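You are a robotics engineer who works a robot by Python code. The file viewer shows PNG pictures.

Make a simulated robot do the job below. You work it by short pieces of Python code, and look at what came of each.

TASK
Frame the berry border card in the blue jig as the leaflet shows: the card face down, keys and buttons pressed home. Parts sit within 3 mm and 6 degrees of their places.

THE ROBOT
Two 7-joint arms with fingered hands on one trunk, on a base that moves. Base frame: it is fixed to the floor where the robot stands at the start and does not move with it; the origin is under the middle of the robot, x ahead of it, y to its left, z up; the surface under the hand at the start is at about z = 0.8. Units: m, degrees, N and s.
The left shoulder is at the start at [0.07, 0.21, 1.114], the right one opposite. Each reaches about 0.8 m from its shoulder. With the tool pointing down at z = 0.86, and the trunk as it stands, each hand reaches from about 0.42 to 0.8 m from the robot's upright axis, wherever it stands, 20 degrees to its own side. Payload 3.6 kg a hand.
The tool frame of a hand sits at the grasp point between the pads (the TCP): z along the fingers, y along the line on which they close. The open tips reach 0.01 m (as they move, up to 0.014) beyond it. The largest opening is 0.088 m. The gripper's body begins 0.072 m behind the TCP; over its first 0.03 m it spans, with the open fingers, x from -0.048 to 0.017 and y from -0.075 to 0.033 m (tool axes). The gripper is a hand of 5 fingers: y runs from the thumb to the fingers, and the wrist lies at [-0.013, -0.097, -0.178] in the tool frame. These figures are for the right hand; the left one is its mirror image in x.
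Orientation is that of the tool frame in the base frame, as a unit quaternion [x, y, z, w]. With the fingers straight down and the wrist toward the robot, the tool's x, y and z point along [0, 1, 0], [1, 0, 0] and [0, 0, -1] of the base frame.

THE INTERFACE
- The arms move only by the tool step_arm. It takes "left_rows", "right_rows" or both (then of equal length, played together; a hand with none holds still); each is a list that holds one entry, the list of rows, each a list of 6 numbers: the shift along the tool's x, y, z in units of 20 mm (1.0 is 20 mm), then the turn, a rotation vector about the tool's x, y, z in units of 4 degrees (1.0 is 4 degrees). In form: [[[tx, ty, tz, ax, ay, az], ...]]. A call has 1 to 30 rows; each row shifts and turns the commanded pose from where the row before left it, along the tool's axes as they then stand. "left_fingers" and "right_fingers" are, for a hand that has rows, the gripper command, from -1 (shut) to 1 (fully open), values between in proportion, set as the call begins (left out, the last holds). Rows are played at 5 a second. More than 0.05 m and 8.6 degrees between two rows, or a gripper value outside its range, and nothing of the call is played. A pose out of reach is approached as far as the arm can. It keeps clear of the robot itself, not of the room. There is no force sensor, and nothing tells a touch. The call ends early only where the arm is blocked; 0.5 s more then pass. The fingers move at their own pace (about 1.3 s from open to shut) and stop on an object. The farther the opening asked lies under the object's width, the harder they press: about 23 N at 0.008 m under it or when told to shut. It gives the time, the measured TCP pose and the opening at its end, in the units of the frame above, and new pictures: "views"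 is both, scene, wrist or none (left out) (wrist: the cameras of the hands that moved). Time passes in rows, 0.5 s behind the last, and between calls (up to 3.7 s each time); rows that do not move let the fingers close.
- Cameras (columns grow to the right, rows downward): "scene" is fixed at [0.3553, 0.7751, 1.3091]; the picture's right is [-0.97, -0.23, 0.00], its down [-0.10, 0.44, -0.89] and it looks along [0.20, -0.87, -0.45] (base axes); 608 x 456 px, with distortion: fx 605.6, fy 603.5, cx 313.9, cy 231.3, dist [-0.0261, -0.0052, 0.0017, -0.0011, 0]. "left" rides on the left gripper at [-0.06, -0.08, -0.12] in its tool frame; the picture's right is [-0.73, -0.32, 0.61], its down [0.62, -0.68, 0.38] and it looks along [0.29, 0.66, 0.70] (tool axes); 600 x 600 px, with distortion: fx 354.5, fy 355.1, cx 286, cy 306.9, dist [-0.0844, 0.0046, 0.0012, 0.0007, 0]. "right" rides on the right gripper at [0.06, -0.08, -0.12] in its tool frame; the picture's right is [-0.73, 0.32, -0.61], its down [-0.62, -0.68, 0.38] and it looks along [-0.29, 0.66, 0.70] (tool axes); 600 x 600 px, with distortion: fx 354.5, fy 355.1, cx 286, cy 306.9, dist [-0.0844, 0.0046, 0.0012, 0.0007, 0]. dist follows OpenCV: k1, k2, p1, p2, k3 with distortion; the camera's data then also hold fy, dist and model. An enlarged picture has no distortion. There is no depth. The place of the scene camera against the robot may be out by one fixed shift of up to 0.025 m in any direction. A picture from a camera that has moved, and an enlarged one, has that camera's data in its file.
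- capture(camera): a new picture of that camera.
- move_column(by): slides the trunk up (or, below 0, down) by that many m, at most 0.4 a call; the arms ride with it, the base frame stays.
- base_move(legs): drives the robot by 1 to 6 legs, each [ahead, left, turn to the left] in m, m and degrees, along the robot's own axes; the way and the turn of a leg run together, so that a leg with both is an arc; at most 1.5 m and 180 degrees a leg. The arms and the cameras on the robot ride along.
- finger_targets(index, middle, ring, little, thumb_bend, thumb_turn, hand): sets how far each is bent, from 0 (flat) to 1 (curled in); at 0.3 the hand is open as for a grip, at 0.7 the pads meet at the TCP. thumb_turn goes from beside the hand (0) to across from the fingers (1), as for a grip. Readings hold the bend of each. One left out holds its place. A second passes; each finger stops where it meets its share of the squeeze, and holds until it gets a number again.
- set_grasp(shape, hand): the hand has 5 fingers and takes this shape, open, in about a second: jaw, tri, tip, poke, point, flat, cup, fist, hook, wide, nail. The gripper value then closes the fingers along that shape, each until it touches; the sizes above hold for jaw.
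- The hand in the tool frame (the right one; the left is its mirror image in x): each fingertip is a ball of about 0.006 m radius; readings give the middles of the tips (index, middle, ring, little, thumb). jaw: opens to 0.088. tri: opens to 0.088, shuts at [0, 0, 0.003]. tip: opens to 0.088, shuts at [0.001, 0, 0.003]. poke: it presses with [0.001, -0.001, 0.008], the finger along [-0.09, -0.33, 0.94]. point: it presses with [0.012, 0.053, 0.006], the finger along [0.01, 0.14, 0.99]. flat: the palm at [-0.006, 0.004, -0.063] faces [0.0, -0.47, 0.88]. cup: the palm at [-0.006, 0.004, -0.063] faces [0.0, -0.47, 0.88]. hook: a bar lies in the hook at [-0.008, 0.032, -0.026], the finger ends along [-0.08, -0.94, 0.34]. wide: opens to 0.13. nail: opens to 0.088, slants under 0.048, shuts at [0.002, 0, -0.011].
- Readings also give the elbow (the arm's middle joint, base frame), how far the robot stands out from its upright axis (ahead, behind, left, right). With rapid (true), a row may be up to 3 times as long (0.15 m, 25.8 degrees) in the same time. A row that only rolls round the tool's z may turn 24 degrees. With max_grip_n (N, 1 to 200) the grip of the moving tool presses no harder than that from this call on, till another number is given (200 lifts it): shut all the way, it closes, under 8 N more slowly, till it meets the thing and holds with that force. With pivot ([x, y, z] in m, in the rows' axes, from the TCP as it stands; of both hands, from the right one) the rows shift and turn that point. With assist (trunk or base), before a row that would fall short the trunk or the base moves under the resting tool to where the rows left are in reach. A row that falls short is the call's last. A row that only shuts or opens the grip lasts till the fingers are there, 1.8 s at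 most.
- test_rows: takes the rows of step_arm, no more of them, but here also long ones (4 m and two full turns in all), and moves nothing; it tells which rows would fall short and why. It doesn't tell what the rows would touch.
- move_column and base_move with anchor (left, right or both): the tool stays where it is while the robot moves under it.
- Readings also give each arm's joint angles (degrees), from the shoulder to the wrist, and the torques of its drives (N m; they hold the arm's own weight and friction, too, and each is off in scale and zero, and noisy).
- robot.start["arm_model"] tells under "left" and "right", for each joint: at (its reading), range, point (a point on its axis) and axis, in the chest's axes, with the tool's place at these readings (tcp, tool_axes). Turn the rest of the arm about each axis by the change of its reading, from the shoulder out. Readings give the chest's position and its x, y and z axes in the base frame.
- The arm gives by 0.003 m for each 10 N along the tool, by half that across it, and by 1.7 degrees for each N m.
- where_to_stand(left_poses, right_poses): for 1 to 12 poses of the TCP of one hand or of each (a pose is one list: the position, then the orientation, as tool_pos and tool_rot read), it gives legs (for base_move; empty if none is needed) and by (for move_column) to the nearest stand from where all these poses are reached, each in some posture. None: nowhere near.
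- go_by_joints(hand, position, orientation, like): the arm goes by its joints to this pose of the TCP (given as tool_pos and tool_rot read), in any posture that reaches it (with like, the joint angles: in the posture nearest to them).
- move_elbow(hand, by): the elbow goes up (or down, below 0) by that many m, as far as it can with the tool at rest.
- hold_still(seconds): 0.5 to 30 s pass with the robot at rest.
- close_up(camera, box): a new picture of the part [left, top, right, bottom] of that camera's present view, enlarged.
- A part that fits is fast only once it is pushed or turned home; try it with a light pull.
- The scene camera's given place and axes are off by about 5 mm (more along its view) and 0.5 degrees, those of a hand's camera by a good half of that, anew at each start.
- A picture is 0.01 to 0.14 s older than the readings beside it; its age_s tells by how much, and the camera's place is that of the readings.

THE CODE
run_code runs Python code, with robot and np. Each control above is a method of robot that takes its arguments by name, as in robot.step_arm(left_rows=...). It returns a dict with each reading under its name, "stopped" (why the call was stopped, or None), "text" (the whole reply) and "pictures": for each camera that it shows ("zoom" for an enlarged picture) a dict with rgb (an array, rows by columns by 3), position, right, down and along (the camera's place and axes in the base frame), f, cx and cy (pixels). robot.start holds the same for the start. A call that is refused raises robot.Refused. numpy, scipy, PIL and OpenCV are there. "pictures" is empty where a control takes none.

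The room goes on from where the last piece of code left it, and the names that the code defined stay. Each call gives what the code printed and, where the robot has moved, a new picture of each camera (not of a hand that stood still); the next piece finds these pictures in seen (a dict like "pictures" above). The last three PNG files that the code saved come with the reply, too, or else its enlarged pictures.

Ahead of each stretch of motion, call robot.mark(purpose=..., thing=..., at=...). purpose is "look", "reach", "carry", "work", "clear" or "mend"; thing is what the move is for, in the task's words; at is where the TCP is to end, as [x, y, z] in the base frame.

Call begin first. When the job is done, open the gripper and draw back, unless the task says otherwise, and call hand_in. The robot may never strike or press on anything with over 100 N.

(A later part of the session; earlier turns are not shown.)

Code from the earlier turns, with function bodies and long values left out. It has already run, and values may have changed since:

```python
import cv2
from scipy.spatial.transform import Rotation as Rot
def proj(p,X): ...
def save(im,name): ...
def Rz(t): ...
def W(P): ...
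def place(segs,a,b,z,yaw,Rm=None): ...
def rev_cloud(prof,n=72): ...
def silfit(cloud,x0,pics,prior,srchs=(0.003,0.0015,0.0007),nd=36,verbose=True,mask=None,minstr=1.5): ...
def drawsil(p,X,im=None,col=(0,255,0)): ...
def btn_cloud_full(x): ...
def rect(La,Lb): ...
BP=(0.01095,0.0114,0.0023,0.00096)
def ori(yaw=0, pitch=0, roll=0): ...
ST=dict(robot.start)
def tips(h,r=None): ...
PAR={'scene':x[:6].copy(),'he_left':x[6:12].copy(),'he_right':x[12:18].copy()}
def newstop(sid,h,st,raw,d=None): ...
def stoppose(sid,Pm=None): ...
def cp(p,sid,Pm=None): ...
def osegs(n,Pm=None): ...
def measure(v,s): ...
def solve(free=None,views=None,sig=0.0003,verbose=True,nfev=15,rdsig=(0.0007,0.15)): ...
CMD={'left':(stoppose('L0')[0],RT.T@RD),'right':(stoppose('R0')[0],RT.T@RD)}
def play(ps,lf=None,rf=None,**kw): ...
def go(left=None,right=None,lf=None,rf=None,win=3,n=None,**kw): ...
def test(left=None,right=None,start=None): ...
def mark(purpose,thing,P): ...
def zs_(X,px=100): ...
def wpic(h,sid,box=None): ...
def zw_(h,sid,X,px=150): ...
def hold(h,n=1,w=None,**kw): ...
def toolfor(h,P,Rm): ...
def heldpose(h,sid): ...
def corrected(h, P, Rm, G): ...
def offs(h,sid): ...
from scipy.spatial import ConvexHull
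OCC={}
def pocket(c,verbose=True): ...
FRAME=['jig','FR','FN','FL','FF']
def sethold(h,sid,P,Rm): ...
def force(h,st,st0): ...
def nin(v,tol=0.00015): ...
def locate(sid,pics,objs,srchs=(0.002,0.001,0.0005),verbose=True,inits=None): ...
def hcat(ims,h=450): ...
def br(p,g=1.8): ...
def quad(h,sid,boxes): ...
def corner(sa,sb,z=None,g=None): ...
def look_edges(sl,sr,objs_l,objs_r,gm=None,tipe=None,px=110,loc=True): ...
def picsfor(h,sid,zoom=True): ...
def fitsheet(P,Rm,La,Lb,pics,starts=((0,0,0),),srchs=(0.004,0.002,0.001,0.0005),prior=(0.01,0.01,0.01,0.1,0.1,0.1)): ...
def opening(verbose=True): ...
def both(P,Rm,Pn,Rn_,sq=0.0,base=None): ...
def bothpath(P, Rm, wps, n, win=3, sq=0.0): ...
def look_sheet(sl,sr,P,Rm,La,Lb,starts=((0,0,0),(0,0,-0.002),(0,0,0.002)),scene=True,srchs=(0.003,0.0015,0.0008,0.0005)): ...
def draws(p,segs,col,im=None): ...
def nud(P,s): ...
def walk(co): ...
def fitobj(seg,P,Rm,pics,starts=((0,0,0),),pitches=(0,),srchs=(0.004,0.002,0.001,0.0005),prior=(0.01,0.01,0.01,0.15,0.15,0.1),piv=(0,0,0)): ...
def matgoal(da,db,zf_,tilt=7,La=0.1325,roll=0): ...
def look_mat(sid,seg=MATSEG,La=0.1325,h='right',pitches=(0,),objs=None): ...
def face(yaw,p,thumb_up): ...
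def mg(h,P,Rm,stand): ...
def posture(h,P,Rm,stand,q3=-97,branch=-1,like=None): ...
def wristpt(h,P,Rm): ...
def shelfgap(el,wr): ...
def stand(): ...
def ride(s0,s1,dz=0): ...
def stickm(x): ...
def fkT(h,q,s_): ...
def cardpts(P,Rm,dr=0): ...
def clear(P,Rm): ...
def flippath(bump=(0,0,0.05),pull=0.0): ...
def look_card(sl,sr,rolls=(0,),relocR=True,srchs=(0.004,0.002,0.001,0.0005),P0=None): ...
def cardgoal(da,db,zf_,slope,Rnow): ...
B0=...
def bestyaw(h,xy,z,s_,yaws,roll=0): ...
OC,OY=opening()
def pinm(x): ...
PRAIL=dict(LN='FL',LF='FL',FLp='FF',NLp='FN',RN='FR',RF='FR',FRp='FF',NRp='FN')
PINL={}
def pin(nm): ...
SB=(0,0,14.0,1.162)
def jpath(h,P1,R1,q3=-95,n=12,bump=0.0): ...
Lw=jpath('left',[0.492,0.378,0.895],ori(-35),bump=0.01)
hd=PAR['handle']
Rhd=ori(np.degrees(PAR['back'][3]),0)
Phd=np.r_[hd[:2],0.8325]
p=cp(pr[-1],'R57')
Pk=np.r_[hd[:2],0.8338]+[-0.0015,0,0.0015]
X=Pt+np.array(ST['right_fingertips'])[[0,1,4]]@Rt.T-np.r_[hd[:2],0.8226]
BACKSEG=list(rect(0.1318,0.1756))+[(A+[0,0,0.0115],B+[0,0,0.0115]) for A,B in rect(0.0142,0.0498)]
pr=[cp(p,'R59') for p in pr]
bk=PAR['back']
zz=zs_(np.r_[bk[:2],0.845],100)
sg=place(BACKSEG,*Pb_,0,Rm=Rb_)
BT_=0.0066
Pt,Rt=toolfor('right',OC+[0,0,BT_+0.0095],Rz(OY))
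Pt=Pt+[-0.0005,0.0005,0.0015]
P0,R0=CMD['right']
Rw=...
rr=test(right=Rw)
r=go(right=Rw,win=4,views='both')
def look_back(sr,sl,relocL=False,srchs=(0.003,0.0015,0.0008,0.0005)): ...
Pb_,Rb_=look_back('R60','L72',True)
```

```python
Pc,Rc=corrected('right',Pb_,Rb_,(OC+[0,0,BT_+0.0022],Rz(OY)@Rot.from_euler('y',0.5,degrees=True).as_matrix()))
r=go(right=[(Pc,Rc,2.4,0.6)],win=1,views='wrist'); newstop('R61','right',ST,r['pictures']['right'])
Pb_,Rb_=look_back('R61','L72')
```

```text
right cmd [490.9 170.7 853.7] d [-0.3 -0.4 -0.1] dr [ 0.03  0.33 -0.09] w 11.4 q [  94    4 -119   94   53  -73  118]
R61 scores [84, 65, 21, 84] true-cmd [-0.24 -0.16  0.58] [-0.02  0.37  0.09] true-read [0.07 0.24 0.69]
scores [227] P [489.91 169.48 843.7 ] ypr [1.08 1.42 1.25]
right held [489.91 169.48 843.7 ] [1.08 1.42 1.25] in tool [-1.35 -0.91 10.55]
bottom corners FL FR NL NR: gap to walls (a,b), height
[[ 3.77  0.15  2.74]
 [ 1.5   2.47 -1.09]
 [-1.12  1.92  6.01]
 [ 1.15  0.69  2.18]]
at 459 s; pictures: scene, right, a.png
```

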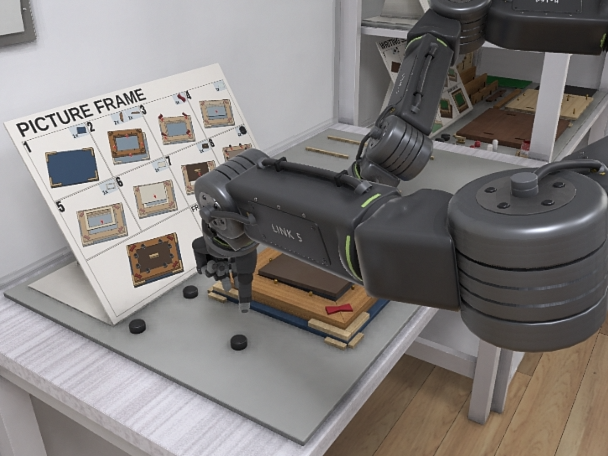

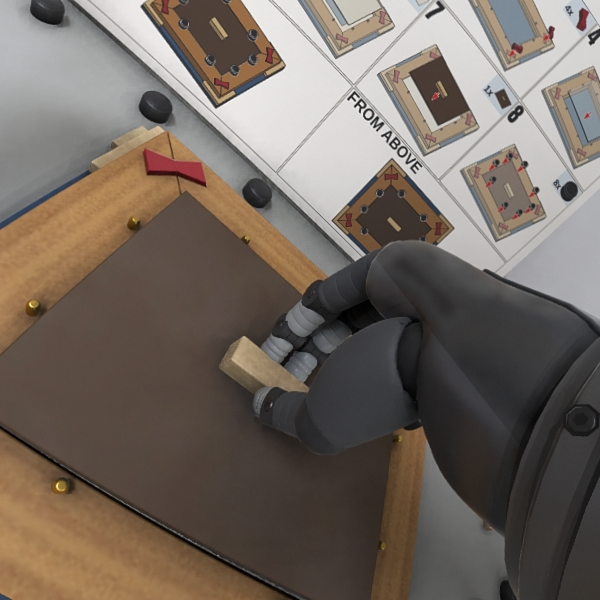

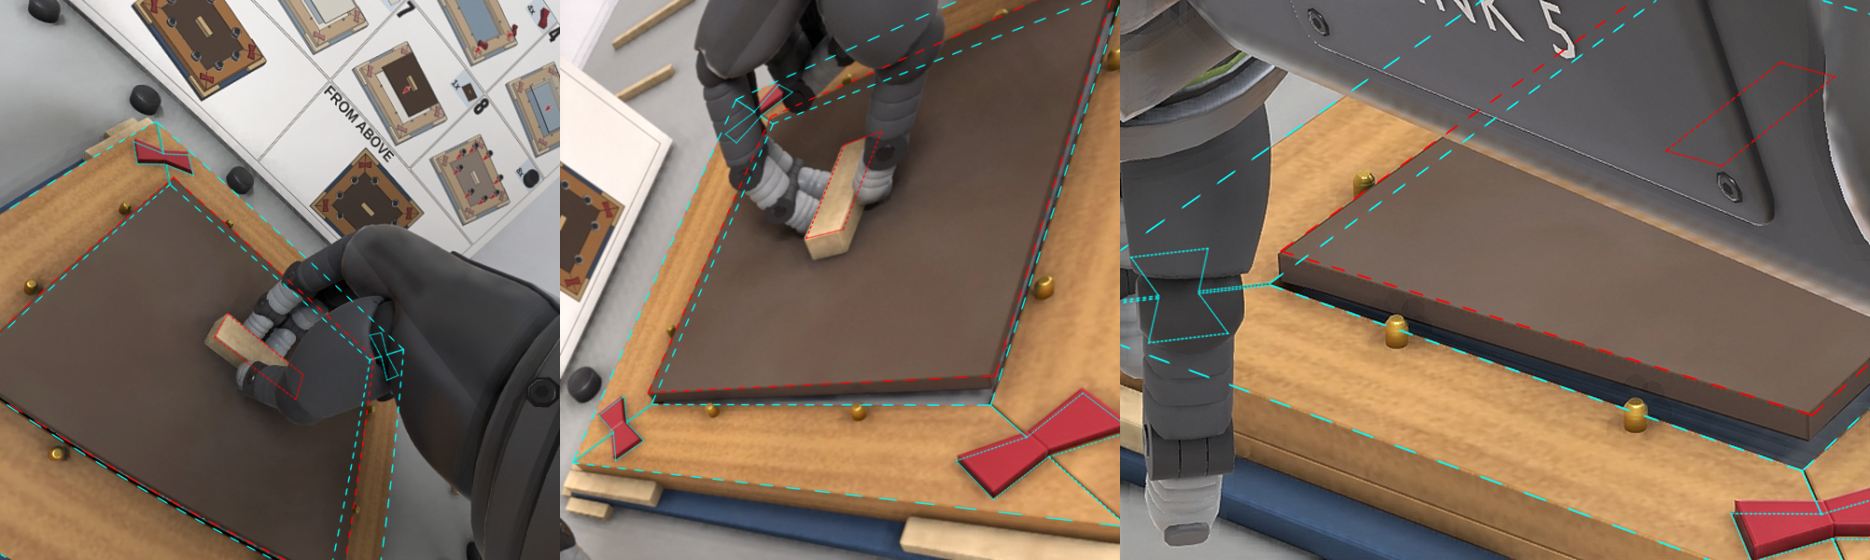

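```python
Rg2=Rz(OY-np.radians(0.15))@Rot.from_euler('xy',[0.4,0.5],degrees=True).as_matrix()
w1=corrected('right',Pb_,Rb_,(OC+[0.0002,0,BT_+0.0018],Rg2)); w2=corrected('right',Pb_,Rb_,(OC+[0.0002,0,BT_-0.003],Rg2))
r=go(right=[(*w1,1,0.5),(*w2,1.6,0.5)],win=1,views='wrist'); newstop('R62','right',ST,r['pictures']['right'])
Pb_,Rb_=look_back('R62','L72')
```

```text
right cmd [492.1 170.7 848.3] d [-0.4  1.5  0.3] dr [0.32 0.27 0.13] w 11.4 q [  94    2 -120   93   52  -73  119]
R62 scores [120, 76, 121, 64] true-cmd [ 0.05  0.54 -0.91] [0.34 0.3  0.21] true-read [ 0.41 -0.94 -1.26]
scores [208] P [491.79 170.72 836.42] ypr [ 0.18 -0.67 -0.47]
right held [491.79 170.72 836.42] [ 0.18 -0.67 -0.47] in tool [-0.74 -0.69 10.9 ]
bottom corners FL FR NL NR: gap to walls (a,b), height
[[ 0.29  0.12 -4.77]
 [ 0.67  2.45 -3.34]
 [ 2.32 -0.16 -6.32]
 [ 1.94  2.72 -4.88]]
at 461 s; pictures: scene, right, a.png
```

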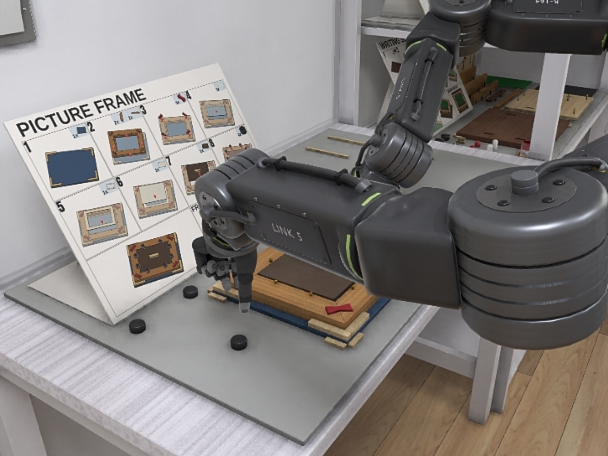

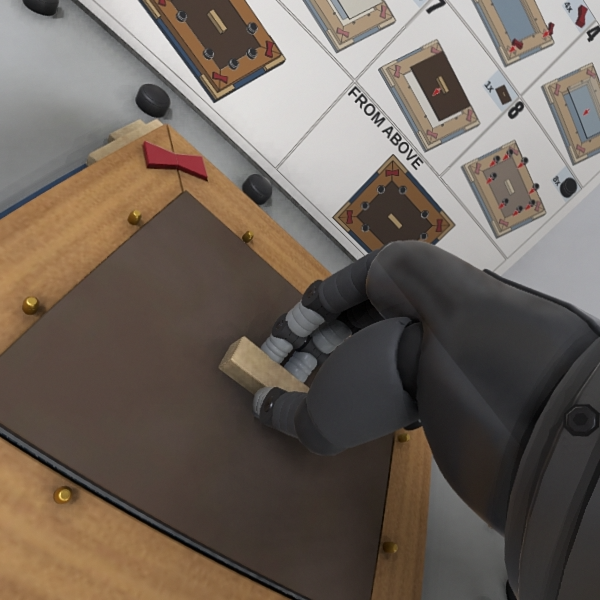

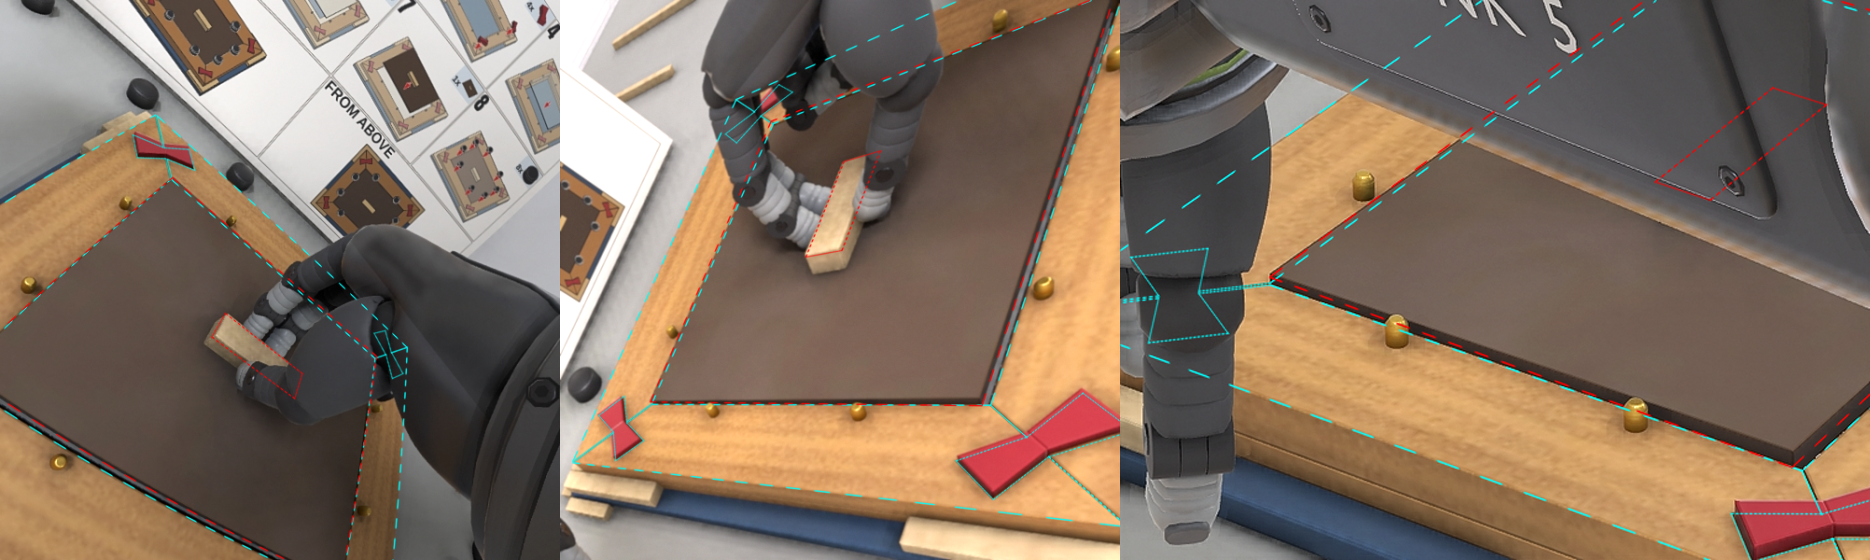

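```python
P0,R0=CMD['right']; st0=dict(ST)
mark('carry','backing board',P0+[0,0,-0.0045])
r=go(right=[(P0+[-0.0002,-0.0005,-0.0045],R0,1.5)],win=1); print(force('right',ST,st0)[0])
mark('clear','backing board',P0+[0,0,0.03])
r=hold('right',2,0.036,max_grip_n=200)
Rb6=ori(35); Ph6=np.array([0.462,-0.072,0.875])
mark('reach','button',Ph6)
Rw=[(P0+[0,0,0.028],R0,12),([0.475,0.02,0.895],ori(22),35),(Ph6,Rb6,25)]
rr=test(right=Rw); assert 'every row is in reach' in rr['text']
r=go(right=Rw,views='both'); newstop('R63','right',ST,r['pictures']['right'])
save(hcat([br(wpic('left','L72',[280,0,600,320]),1.5),zs_(OC+[0.0,0.07,0.0],130)['rgb']],560),'a.png')
```

```text
right cmd [491.9 170.2 843.8] d [1.1 0.5 0.7] dr [0.32 0.27 0.13] w 11.4 q [  93    2 -120   93   52  -73  119]
[-0.5288 -2.0955  3.5732]
right cmd [491.9 170.2 843.8] d [-0.4  0.6  1.4] dr [0.29 0.43 0.22] w 38.1 q [  93    2 -120   93   52  -73  119]
every row is in reach
right fingertips at the last pose, as now bent (base frame): [[0.435, -0.206, 0.871], [0.438, -0.22, 0.872], [0.414, -0.242, 0.922], [0.415, -0.251, 0.927], [0.386, -0.226, 0.872]]
right cmd [462. -72. 875.] d [ 0.9  0.4 -1.3] dr [0.43 0.22 0.05] w 34.6 q [  98   63 -124  132   36  -48   71]
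at 468 s; pictures: scene, right, a.png
```

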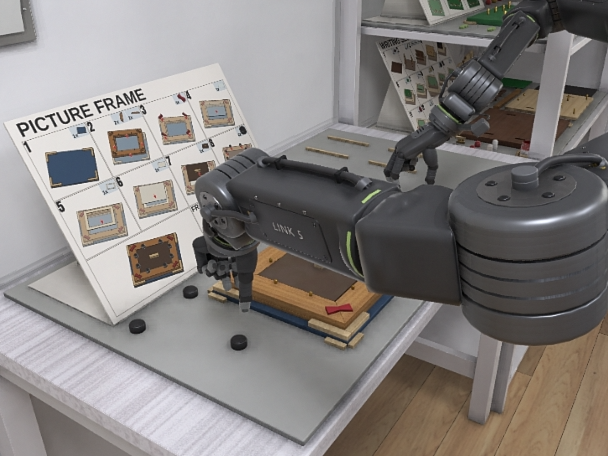

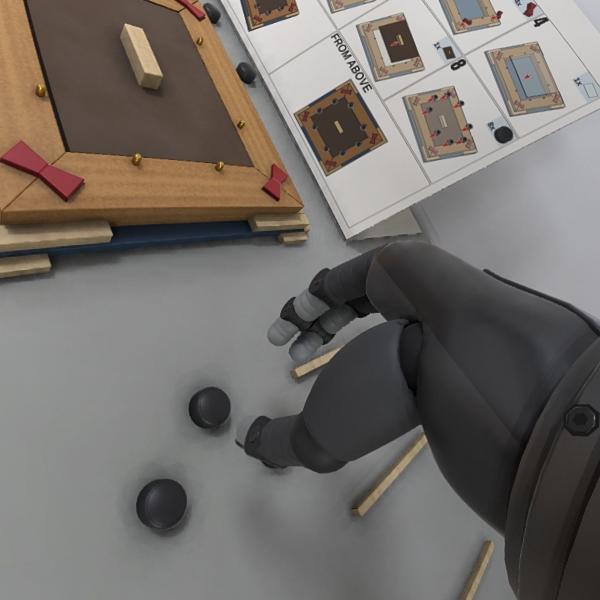

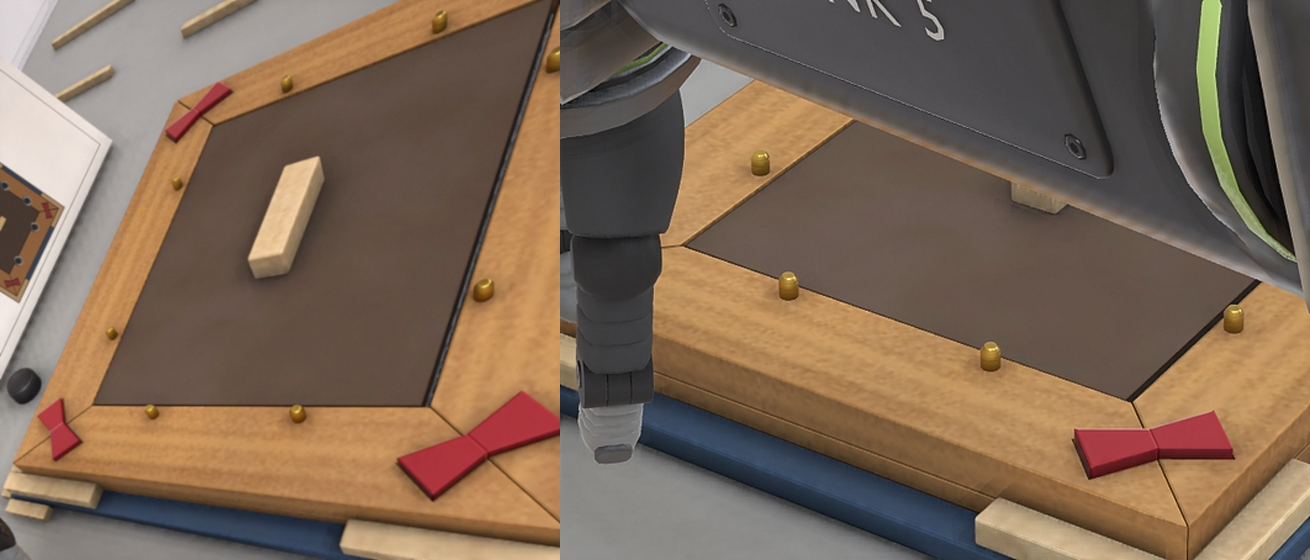

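```python
OCC['backing']=[ConvexHull(np.array([[x,y,z] for x in (-.0655,.0655) for y in (-.0875,.0875) for z in (0,-0.007)])@Rz(OY).T+OC).equations,ConvexHull(np.array([[x,y,z] for x in (-.008,.008) for y in (-.026,.026) for z in (0,0.012)])@Rz(OY).T+OC).equations]
pl=quad('left','L72',[[280,0,600,320],[270,150,450,330],[420,150,600,370]])+[wpic('left','L72')]; pr=quad('right','R63',[[0,0,320,290],[0,80,200,280],[150,80,330,260]])+[wpic('right','R63')]
vl=locate('L72',pl,FRAME); vr=locate('R63',pr,FRAME)
sp=[zs_(pocket(c,False)[0],110) for c in ('NL',)]+[zs_(OC+[0,0.08,0],130)]
vs=dict(sid='scene',pics=[p['raw'] for p in sp],objs=['FL','FN'],ms=None); f0={n:PAR[n].copy() for n in FRAME[1:]}
for s in (0.001,0.0005):
    for v in (vl,vr,vs): measure(v,s)
    solve(free=FRAME[1:]+['L72','R63'],views=[vl,vr,vs],verbose=False,nfev=3,sig=0.0002)
print({n:np.round((PAR[n]-f0[n])*1000,2) for n in f0}); OC,OY=opening(); offs('left','L72'); offs('right','R63')
ZT=0.8087
b1p=[zw_('left','L72',np.r_[B0['b1'],0.814],70),zs_(np.r_[B0['b1'],0.814],36)]
x=silfit(lambda x: btn_cloud_full(x),np.r_[B0['b1'],ZT,BP],b1p,[0.005,0.005,0.0007,0.0005,0.0005,0.0005,0.0005],srchs=(0.003,0.0015,0.0007,0.0004))
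b6p=[zw_('right','R63',np.r_[B0['b6'],0.814],70)]; b7p=[zw_('right','R63',np.r_[B0['b7'],0.814],80)]
x6=silfit(lambda y: btn_cloud_full(np.r_[y,x[3:]]),np.r_[B0['b6'],x[2]],b6p,[0.005,0.005,0.001],srchs=(0.003,0.0015,0.0007,0.0004))
x7=silfit(lambda y: btn_cloud_full(np.r_[y,x[3:]]),np.r_[B0['b7'],x[2]],b7p,[0.005,0.005,0.001],srchs=(0.003,0.0015,0.0007,0.0004))
gm=lambda p:dict(p,rgb=np.clip((p['rgb']/255.)**0.55*290,0,255).astype(np.uint8))
save(hcat([drawsil(gm(p),btn_cloud_full(x)) for p in b1p]+[drawsil(gm(b6p[0]),btn_cloud_full(np.r_[x6,x[3:]])),drawsil(gm(b7p[0]),btn_cloud_full(np.r_[x7,x[3:]]))],420),'a.png')
```

```text
L72 scores [394, 390, 315, 395] true-cmd [ 1.18 -1.66 -1.67] [-0.16  0.22 -0.3 ] true-read [ 0.84 -0.53  0.33]
R63 scores [368, 193, 207, 351] true-cmd [ 1.23  0.02 -0.51] [0.39 0.18 0.12] true-read [ 0.32 -0.33  0.79]
{'FR': array([ 0.08,  0.07, -0.9 ]), 'FN': array([ 0.01,  0.07, -0.2 ]), 'FL': array([ 0.01,  0.08, -1.08]), 'FF': array([ 0.18,  0.2 , -0.07])}
opening [491.15 169.43 834.65] yaw 0.27 size 134.63 x 178.17 [np.float64(0.15), np.float64(0.22), np.float64(0.37), np.float64(0.35)]
L72 true-cmd [ 1.09 -1.64 -1.71] [-0.16  0.14 -0.27]
R63 true-cmd [ 1.11 -0.02 -0.3 ] [0.37 0.17 0.09]
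sil [496.22 378.43 808.28  10.82  11.31   2.28   0.81] n [36, 36] med 0.08 mm inl 1.00
sil [460.18 -71.55 809.69] n [36] med 0.04 mm inl 1.00
sil [ 418.09 -102.6   810.74] n [36] med 0.07 mm inl 0.97
at 468 s; pictures: a.png
```

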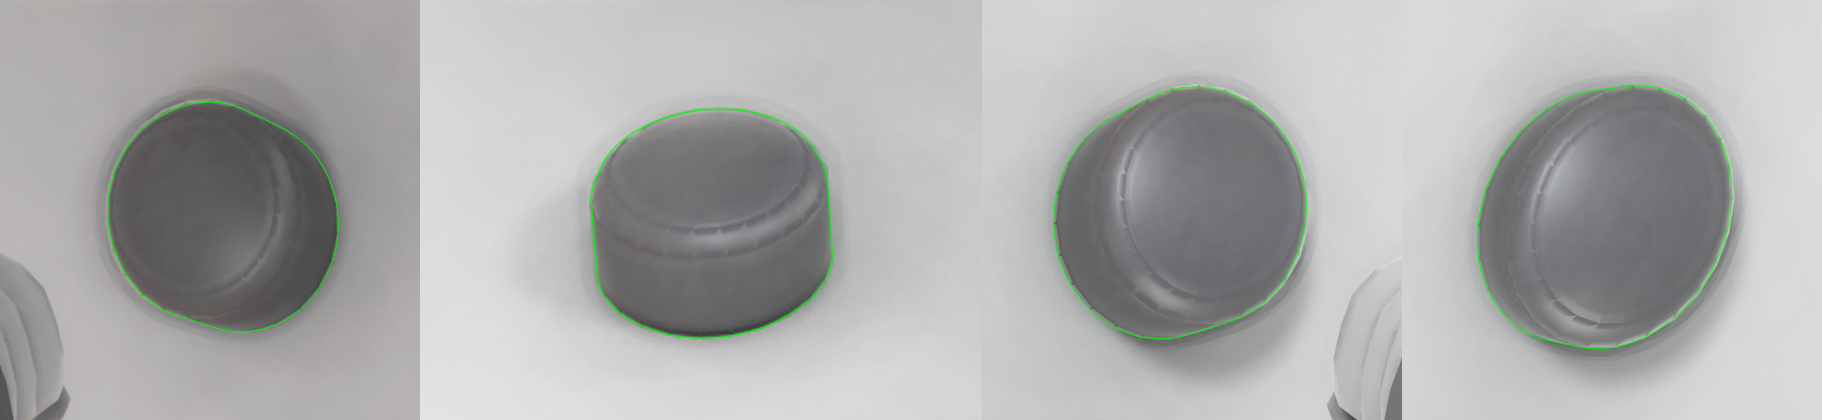

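```python
ZT=0.8086
for nm,pp_,xy in (('b1',b1p,x[:2]),('b6',b6p,x6[:2]),('b7',b7p,x7[:2])):
    y=silfit(lambda y: btn_cloud_full(np.r_[y[:2],ZT,y[2:]]),np.r_[xy,x[3:]],pp_,[0.005,0.005,0.0005,0.0005,0.0003,0.0003],srchs=(0.0015,0.0007,0.0004)); B0[nm]=tuple(y[:2])
vis=dict(LN='LSR',LF='LS',FLp='LSR',NLp='LSR',RN='LR',RF='LR',FRp='LR',NRp='LR')
PP={}
for nm in PRAIL:
    X=pin(nm)+[0,0,0.003]; PP[nm]=[]
    for c in vis[nm]:
        if c=='S': PP[nm].append(zs_(X,24)); continue
        h,sid=('left','L72') if c=='L' else ('right','R63'); u=proj(cp(robot.start['pictures'][h],sid),W(X))[0]
        if 12<u.min() and u.max()<588: PP[nm].append(zw_(h,sid,X,40))
def pinc(y): return rev_cloud([(y[2],0),(y[2],y[3]-y[4]),(y[5],y[3])],48)+[y[0],y[1],PAR['zf'][0]]
sh=[];rows=[]
for nm in PRAIL:
    y=silfit(pinc,np.r_[pin(nm)[:2],0.0025,0.0065,0.0017,0.0016],PP[nm],[0.002,0.002,0.0001,0.0002,0.0003,0.0002],srchs=(0.0015,0.0007,0.0004),nd=24,minstr=0.6)
    v=PAR[PRAIL[nm]]; print(nm,np.round((np.r_[y[:2],0]-np.r_[v[:2],0])@Rz(v[2])*1000,2)[:2])
    ims=[]
    for p in PP[nm]:
        u=proj(p,W(pin(nm)+[0,0,0.003]))[0]; s_=p['f']/np.linalg.norm(W(pin(nm))-p['position'])*0.008; im=drawsil(dict(p,rgb=br(p,1.3)),pinc(y))
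        ims.append(cv2.resize(cv2.getRectSubPix(im,(int(2*s_),int(2*s_)),(float(u[0]),float(u[1]))),(220,220),interpolation=cv2.INTER_AREA))
    rows.append(np.vstack(ims+[np.zeros((220,220,3),np.uint8)]*(3-len(ims))))
save(np.hstack(rows),'a.png')
```

```text
sil [496.26 378.41  10.8   11.     2.31   0.43] n [36, 36] med 0.09 mm inl 1.00
sil [460.78 -71.57  10.92  11.19   2.23   0.86] n [36] med 0.04 mm inl 0.97
sil [ 418.68 -102.98   10.92   11.64    2.19    0.73] n [36] med 0.04 mm inl 0.97
sil [460.25 262.96   2.36   6.33   1.71   1.33] n [24, 24] med 0.06 mm inl 0.98
LN [ 31.49 -30.06]
sil [520.12 263.36   2.37   6.29   1.73   1.35] n [24, 24] med 0.06 mm inl 0.96
LF [31.48 29.81]
sil [562.78 217.44   2.45   5.71   1.95   1.38] n [24, 24, 24] med 0.11 mm inl 0.96
FLp [ 31.52 -47.8 ]
sil [419.1  216.58   2.5    6.41   2.24   1.04] n [24, 24] med 0.06 mm inl 1.00
NLp [31.58 47.39]
sil [461.46  75.57   2.45   6.28   1.67   1.31] n [24] med 0.02 mm inl 0.96
RN [31.43 31.11]
sil [521.57  75.74   2.51   5.76   1.66   1.63] n [21, 23] med 0.08 mm inl 0.86
RF [ 31.44 -29.  ]
sil [563.28 121.75   2.46   6.12   1.82   1.16] n [24, 24] med 0.10 mm inl 0.96
FRp [31.61 47.9 ]
sil [419.58 120.91   2.44   6.35   1.74   1.15] n [24] med 0.03 mm inl 0.92
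NRp [ 31.7  -48.28]
at 468 s; pictures: a.png
```

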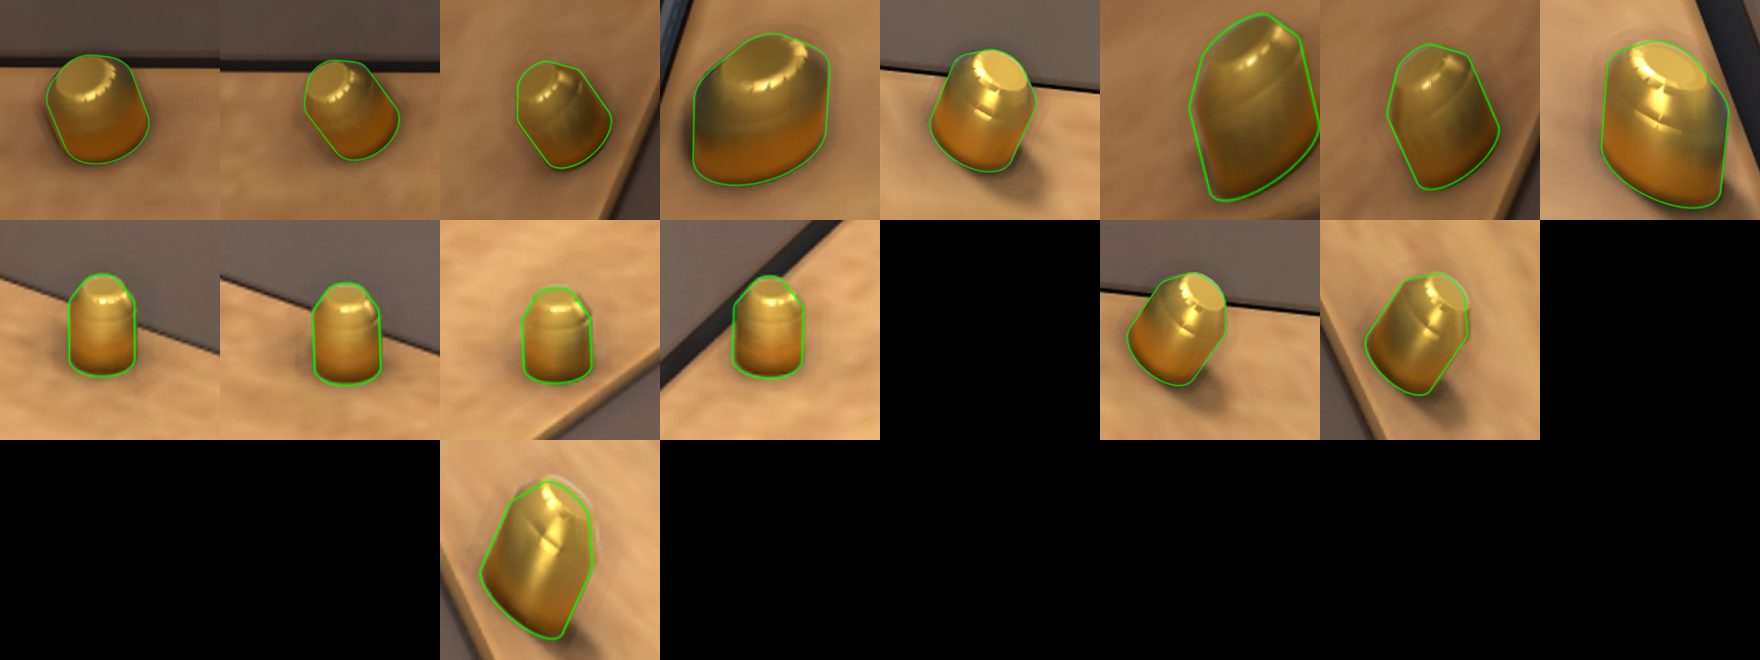

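```python
import inspect
ims=[robot.capture(camera=c)['pictures'][c]['rgb'] for c in ['scene','left','right']]
save(hcat(ims,560),'a.png')
print(CMD)
```

```text
{'left': (array([0.492, 0.378, 0.892]), array([[ 0.5736,  0.8192,  0.    ],
       [ 0.8192, -0.5736,  0.    ],
       [ 0.    ,  0.    , -1.    ]])), 'right': (array([ 0.462, -0.072,  0.875]), array([[-0.5736,  0.8192,  0.    ],
       [ 0.8192,  0.5736,  0.    ],
       [ 0.    ,  0.    , -1.    ]]))}
at 468 s; pictures: a.png
```

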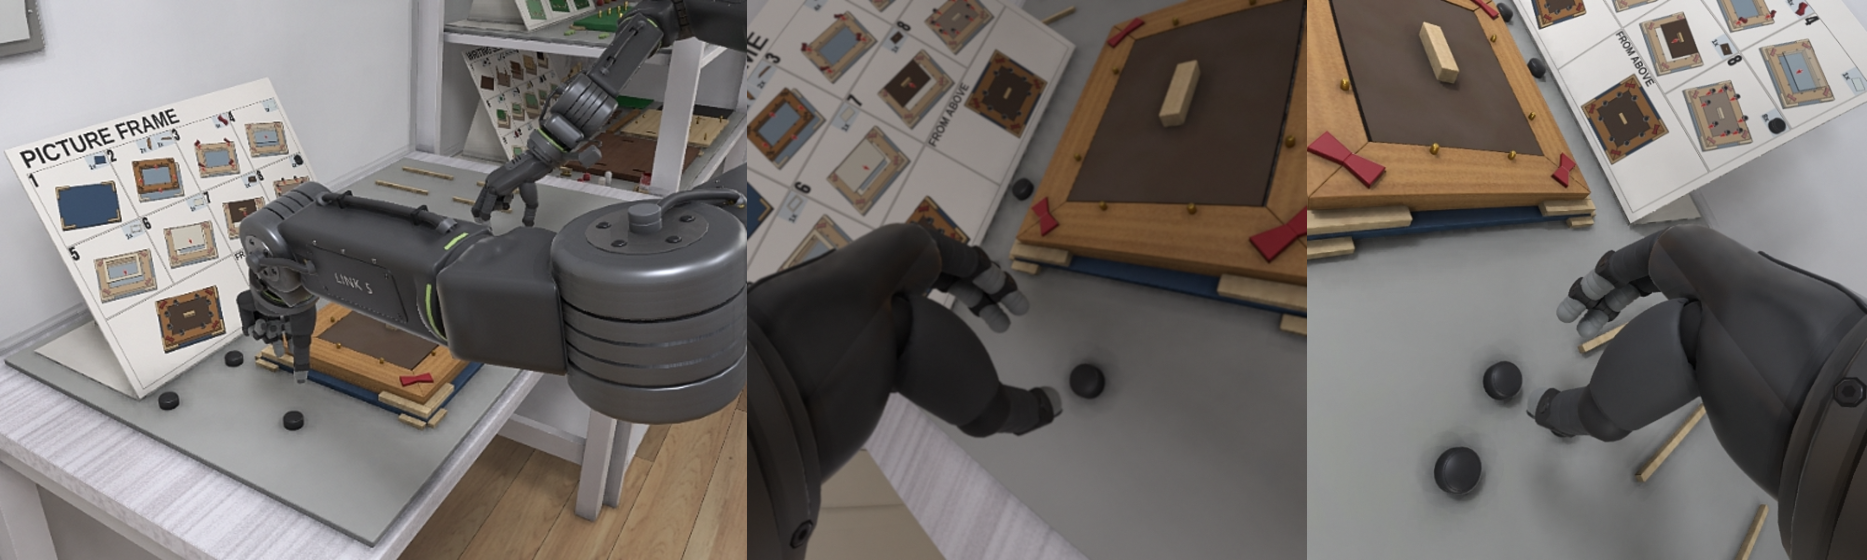

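```python
a=robot.close_up(camera='right',box=[380,60,530,210])['pictures']['zoom']['rgb']
b=robot.close_up(camera='right',box=[280,70,410,200])['pictures']['zoom']['rgb']
c=robot.close_up(camera='right',box=[110,370,270,530])['pictures']['zoom']
save(hcat([a,b,br(c,1.6)],600),'a.png')
print(np.round(np.array(ST['right_fingertips'])*1000,1)); print(np.round(np.array(ST['left_fingertips'])*1000,1))
print({k:v for k,v in ST.items() if 'open' in k or 'grip' in k})
```

```text
[[  7.2  22.9   3.7]
 [ -7.2  23.8   3.3]
 [-21.4  -5.9 -46.9]
 [-30.   -6.9 -52.4]
 [ -0.3 -24.2   3.3]]
[[ -7.3  26.2   3.5]
 [  8.2  26.    3.6]
 [ 20.9  -5.4 -46.8]
 [ 30.6  -7.  -52.4]
 [  0.  -26.4   1.2]]
{}
at 468 s; pictures: a.png
```

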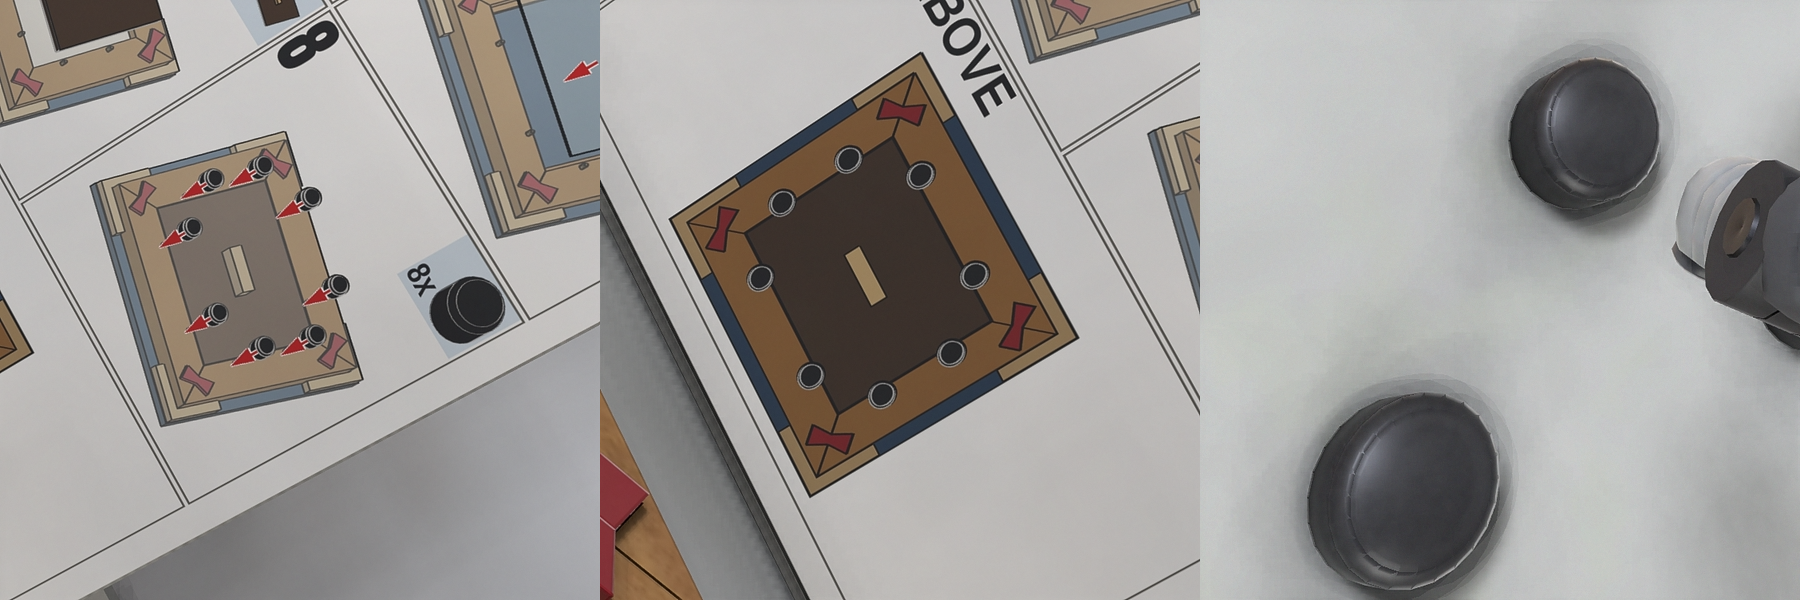

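```python
PINL.update({'LN':np.array([0.03149,-0.03003]),'LF':np.array([0.03148,0.0299]),'FLp':np.array([0.03152,-0.0478]),'NLp':np.array([0.03158,0.0476]),
 'RN':np.array([0.03143,0.0311]),'RF':np.array([0.03144,-0.029]),'FRp':np.array([0.03161,0.0479]),'NRp':np.array([0.0316,-0.0481])})
PINPROF=[(0.00245,0),(0.00245,0.0046),(0.0013,0.0063)]
for k_ in PINL: print(k_,np.round(pin(k_)*1000,2))
ZG=0.8195
def ydir(yaw): return np.array([np.cos(np.radians(yaw)),np.sin(np.radians(yaw)),0])
PL=np.r_[B0['b1'],ZG]-0.0008*ydir(-35)-np.array([0.0011,-0.0016,-0.0017])
PR=np.r_[B0['b6'],ZG]-0.0008*ydir(35)-np.array([0.0011,0,-0.0003])
mark('reach','buttons',PL)
r=go(left=[(PL+[0,0,0.025],ori(-35),14),(PL,ori(-35),7)],right=[(PR+[0,0,0.025],ori(35),14),(PR,ori(35),7)],lf=0.033,rf=0.032,views='wrist')
newstop('L73','left',ST,r['pictures']['left']); newstop('R64','right',ST,r['pictures']['right'])
for h in ('left','right'): print(h,np.round(np.array(ST[h+'_fingertips'])[[0,1,4]]*1000,1), np.round((tips(h)[[0,1,4],2]-ZT)*1000,1))
pl=zw_('left','L73',np.r_[B0['b1'],ZT+0.006],160); pr=zw_('right','R64',np.r_[B0['b6'],ZT+0.006],160); ps_=zs_(np.r_[B0['b1'],ZT+0.006],80)
save(hcat([br(pl,2),br(pr,1.5),br(ps_,1.5)],540),'a.png')
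```

```text
LN [460.28 262.95 834.65]
LF [520.21 263.36 834.65]
FLp [562.78 217.44 834.65]
NLp [419.1  216.79 834.65]
RN [461.47  75.57 834.65]
RF [521.57  75.74 834.65]
FRp [563.28 121.74 834.65]
NRp [419.48 121.09 834.65]
left cmd [494.5 380.5 821.2] d [-1.3 -2.5 -0.6] dr [-0.07  0.09 -0.27] w 33.0 q [ 67  54 -86  82  97 -40 -31]
right cmd [459.  -72.  819.8] d [ 1.   1.1 -1.9] dr [0.51 0.08 0.21] w 31.8 q [  87   60 -123  127   24  -46   77]
left [[ -7.   22.    3. ]
 [  8.   22.2   3.1]
 [  0.4 -23.3   2. ]] [ 9.   8.9 10. ]
right [[  8.   22.4   4.1]
 [ -7.   22.2   3. ]
 [ -0.5 -22.9   2.1]] [5.4 6.3 7.1]
at 471 s; pictures: scene, right, left, a.png
```

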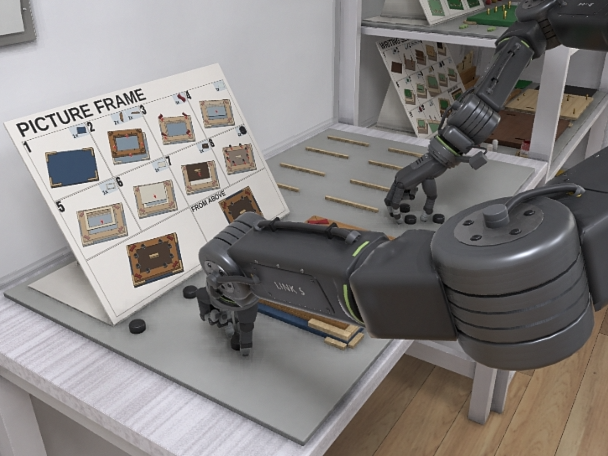

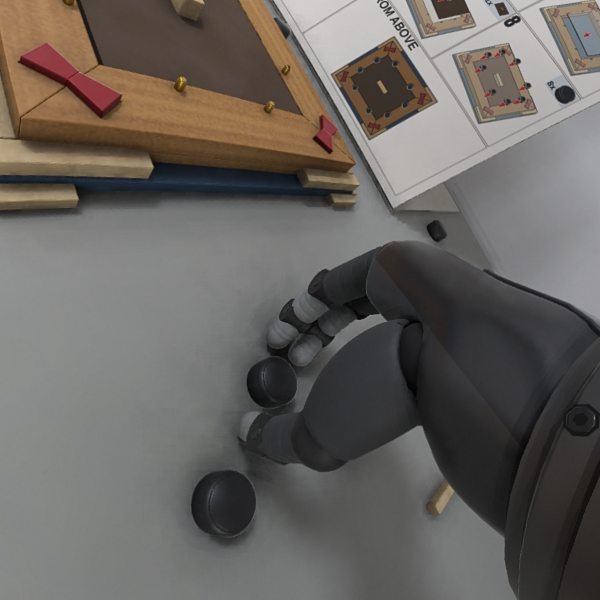

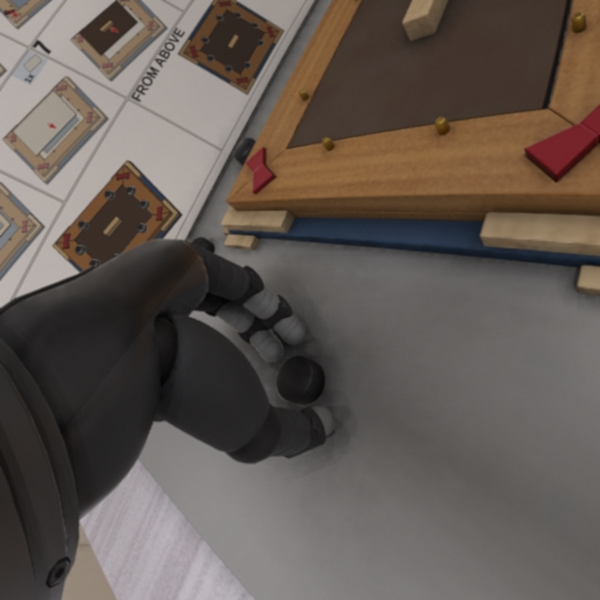

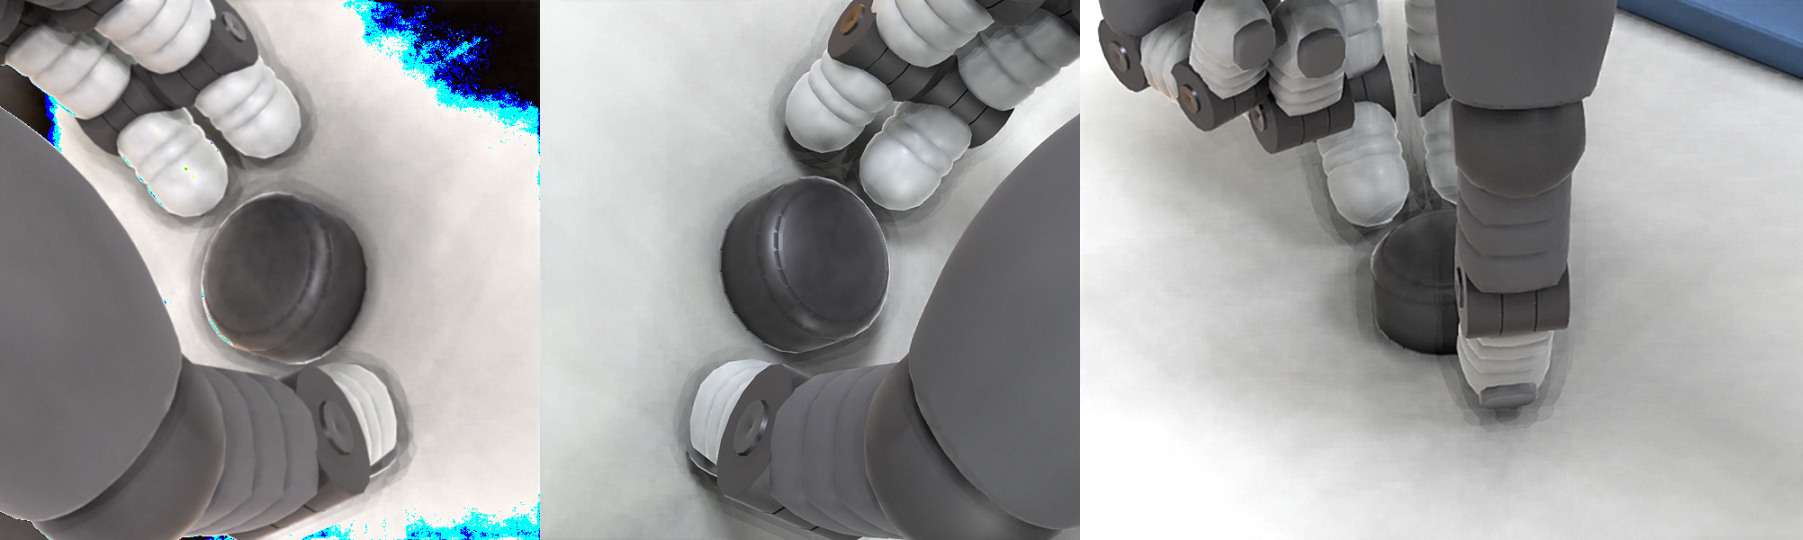

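```python
def br(p,g=1.8): return np.clip(p['rgb']*float(g),0,255).astype(np.uint8)
BT=[0.0109,0.0112,0.0023,0.0007]
def btn(x): return btn_cloud_full(np.r_[x[:3],BT])
print(FRAME)
qL=quad('left','L73',[[220,0,420,200],[400,0,600,200],[200,120,400,320],[400,120,600,320]])
qR=quad('right','R64',[[0,0,200,200],[170,0,370,200],[0,80,200,280],[200,80,400,280]])
v=locate('L73',qL,FRAME); v=locate('R64',qR,FRAME)
pl=cp(pl,'L73'); pr=cp(pr,'R64')
xl=silfit(btn,np.r_[B0['b1'],ZT],[pl],[0.005,0.005,0.005]); xr=silfit(btn,np.r_[B0['b6'],ZT],[pr],[0.005,0.005,0.005])
xl2=silfit(btn,np.r_[B0['b1'],ZT],[pl],[0.005,0.005,0.00001]); xr2=silfit(btn,np.r_[B0['b6'],ZT],[pr],[0.005,0.005,0.00001])
for sid,x in (('L73',xl),('L73',xl2),('R64',xr),('R64',xr2)):
    P,Rm=stoppose(sid); print(sid,np.round(P*1000,1),np.round(Rm.T@(x-P)*1000,2))
save(hcat([drawsil(pl,btn(xl2),br(pl,1.6)),drawsil(pr,btn(xr2),br(pr,1.5))],700),'a.png')
```

```text
['jig', 'FR', 'FN', 'FL', 'FF']
L73 scores [272, 273, 141, 282] true-cmd [ 0.67 -3.24 -1.34] [-0.11  0.03 -0.21] true-read [ 1.93 -0.7  -0.74]
R64 scores [340, 336, 128, 311] true-cmd [ 0.59  0.49 -0.87] [0.47 0.19 0.18] true-read [-0.41 -0.59  1.03]
sil [498.09 378.24 805.87] n [36] med 0.07 mm inl 0.92
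sil [460.93 -71.54 808.4 ] n [36] med 0.10 mm inl 0.97
sil [496.13 378.31 808.6 ] n [36] med 0.08 mm inl 0.86
sil [460.79 -71.51 808.6 ] n [36] med 0.09 mm inl 1.00
L73 [495.2 377.2 819.9] [ 2.53  1.8  13.99]
L73 [495.2 377.2 819.9] [ 1.45  0.15 11.26]
R64 [459.6 -71.5 818.9] [-0.85  1.06 10.53]
R64 [459.6 -71.5 818.9] [-0.74  0.96 10.33]
at 471 s; pictures: a.png
```

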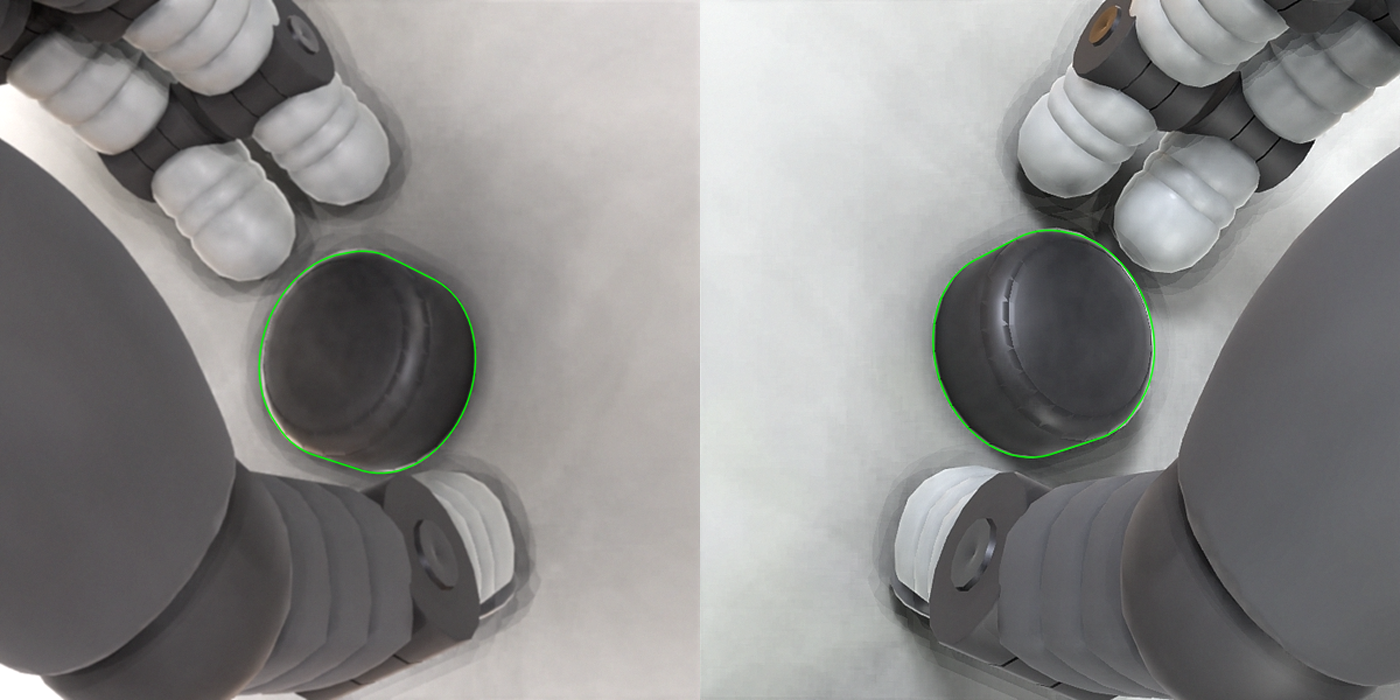

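```python
PL2=CMD['left'][0]+CMD['left'][1]@np.array([0.001,-0.0003,0.0012])
mark('reach','buttons',PL2)
r=play({'left':[(PL2,ori(-35))]*4,'right':[CMD['right']]*4},lf=0.0,rf=0.0,views='wrist')
newstop('L74','left',ST,r['pictures']['left'],PAR['L73'].copy()); newstop('R65','right',ST,r['pictures']['right'],PAR['R64'].copy())
for h in ('left','right'): print(h,np.round(np.array(ST[h+'_fingertips'])[[0,1,4]]*1000,1))
pl=zw_('left','L74',np.r_[B0['b1'],ZT+0.006],130); pr=zw_('right','R65',np.r_[B0['b6'],ZT+0.006],130); ps_=zs_(np.r_[B0['b1'],ZT+0.006],80)
save(hcat([br(pl,1.7),br(pr,1.5),br(ps_,1.5)],540),'a.png')
```

```text
left cmd [494.8 381.5 820. ] d [ 0.4 -2.9  0.1] dr [-0.07  0.09 -0.16] w 16.4 q [ 67  54 -86  82  98 -40 -31]
right cmd [459.  -72.  819.8] d [ 0.9  0.5 -2.3] dr [0.43 0.22 0.05] w 17.1 q [  87   60 -123  127   24  -46   77]
left [[ -7.   11.9   2.9]
 [  6.9  12.7   2.8]
 [  0.2 -13.7   2.5]]
right [[  6.6  12.    3.2]
 [ -8.3  13.6   2. ]
 [  0.2 -13.    1.6]]
at 472 s; pictures: scene, right, left, a.png
```

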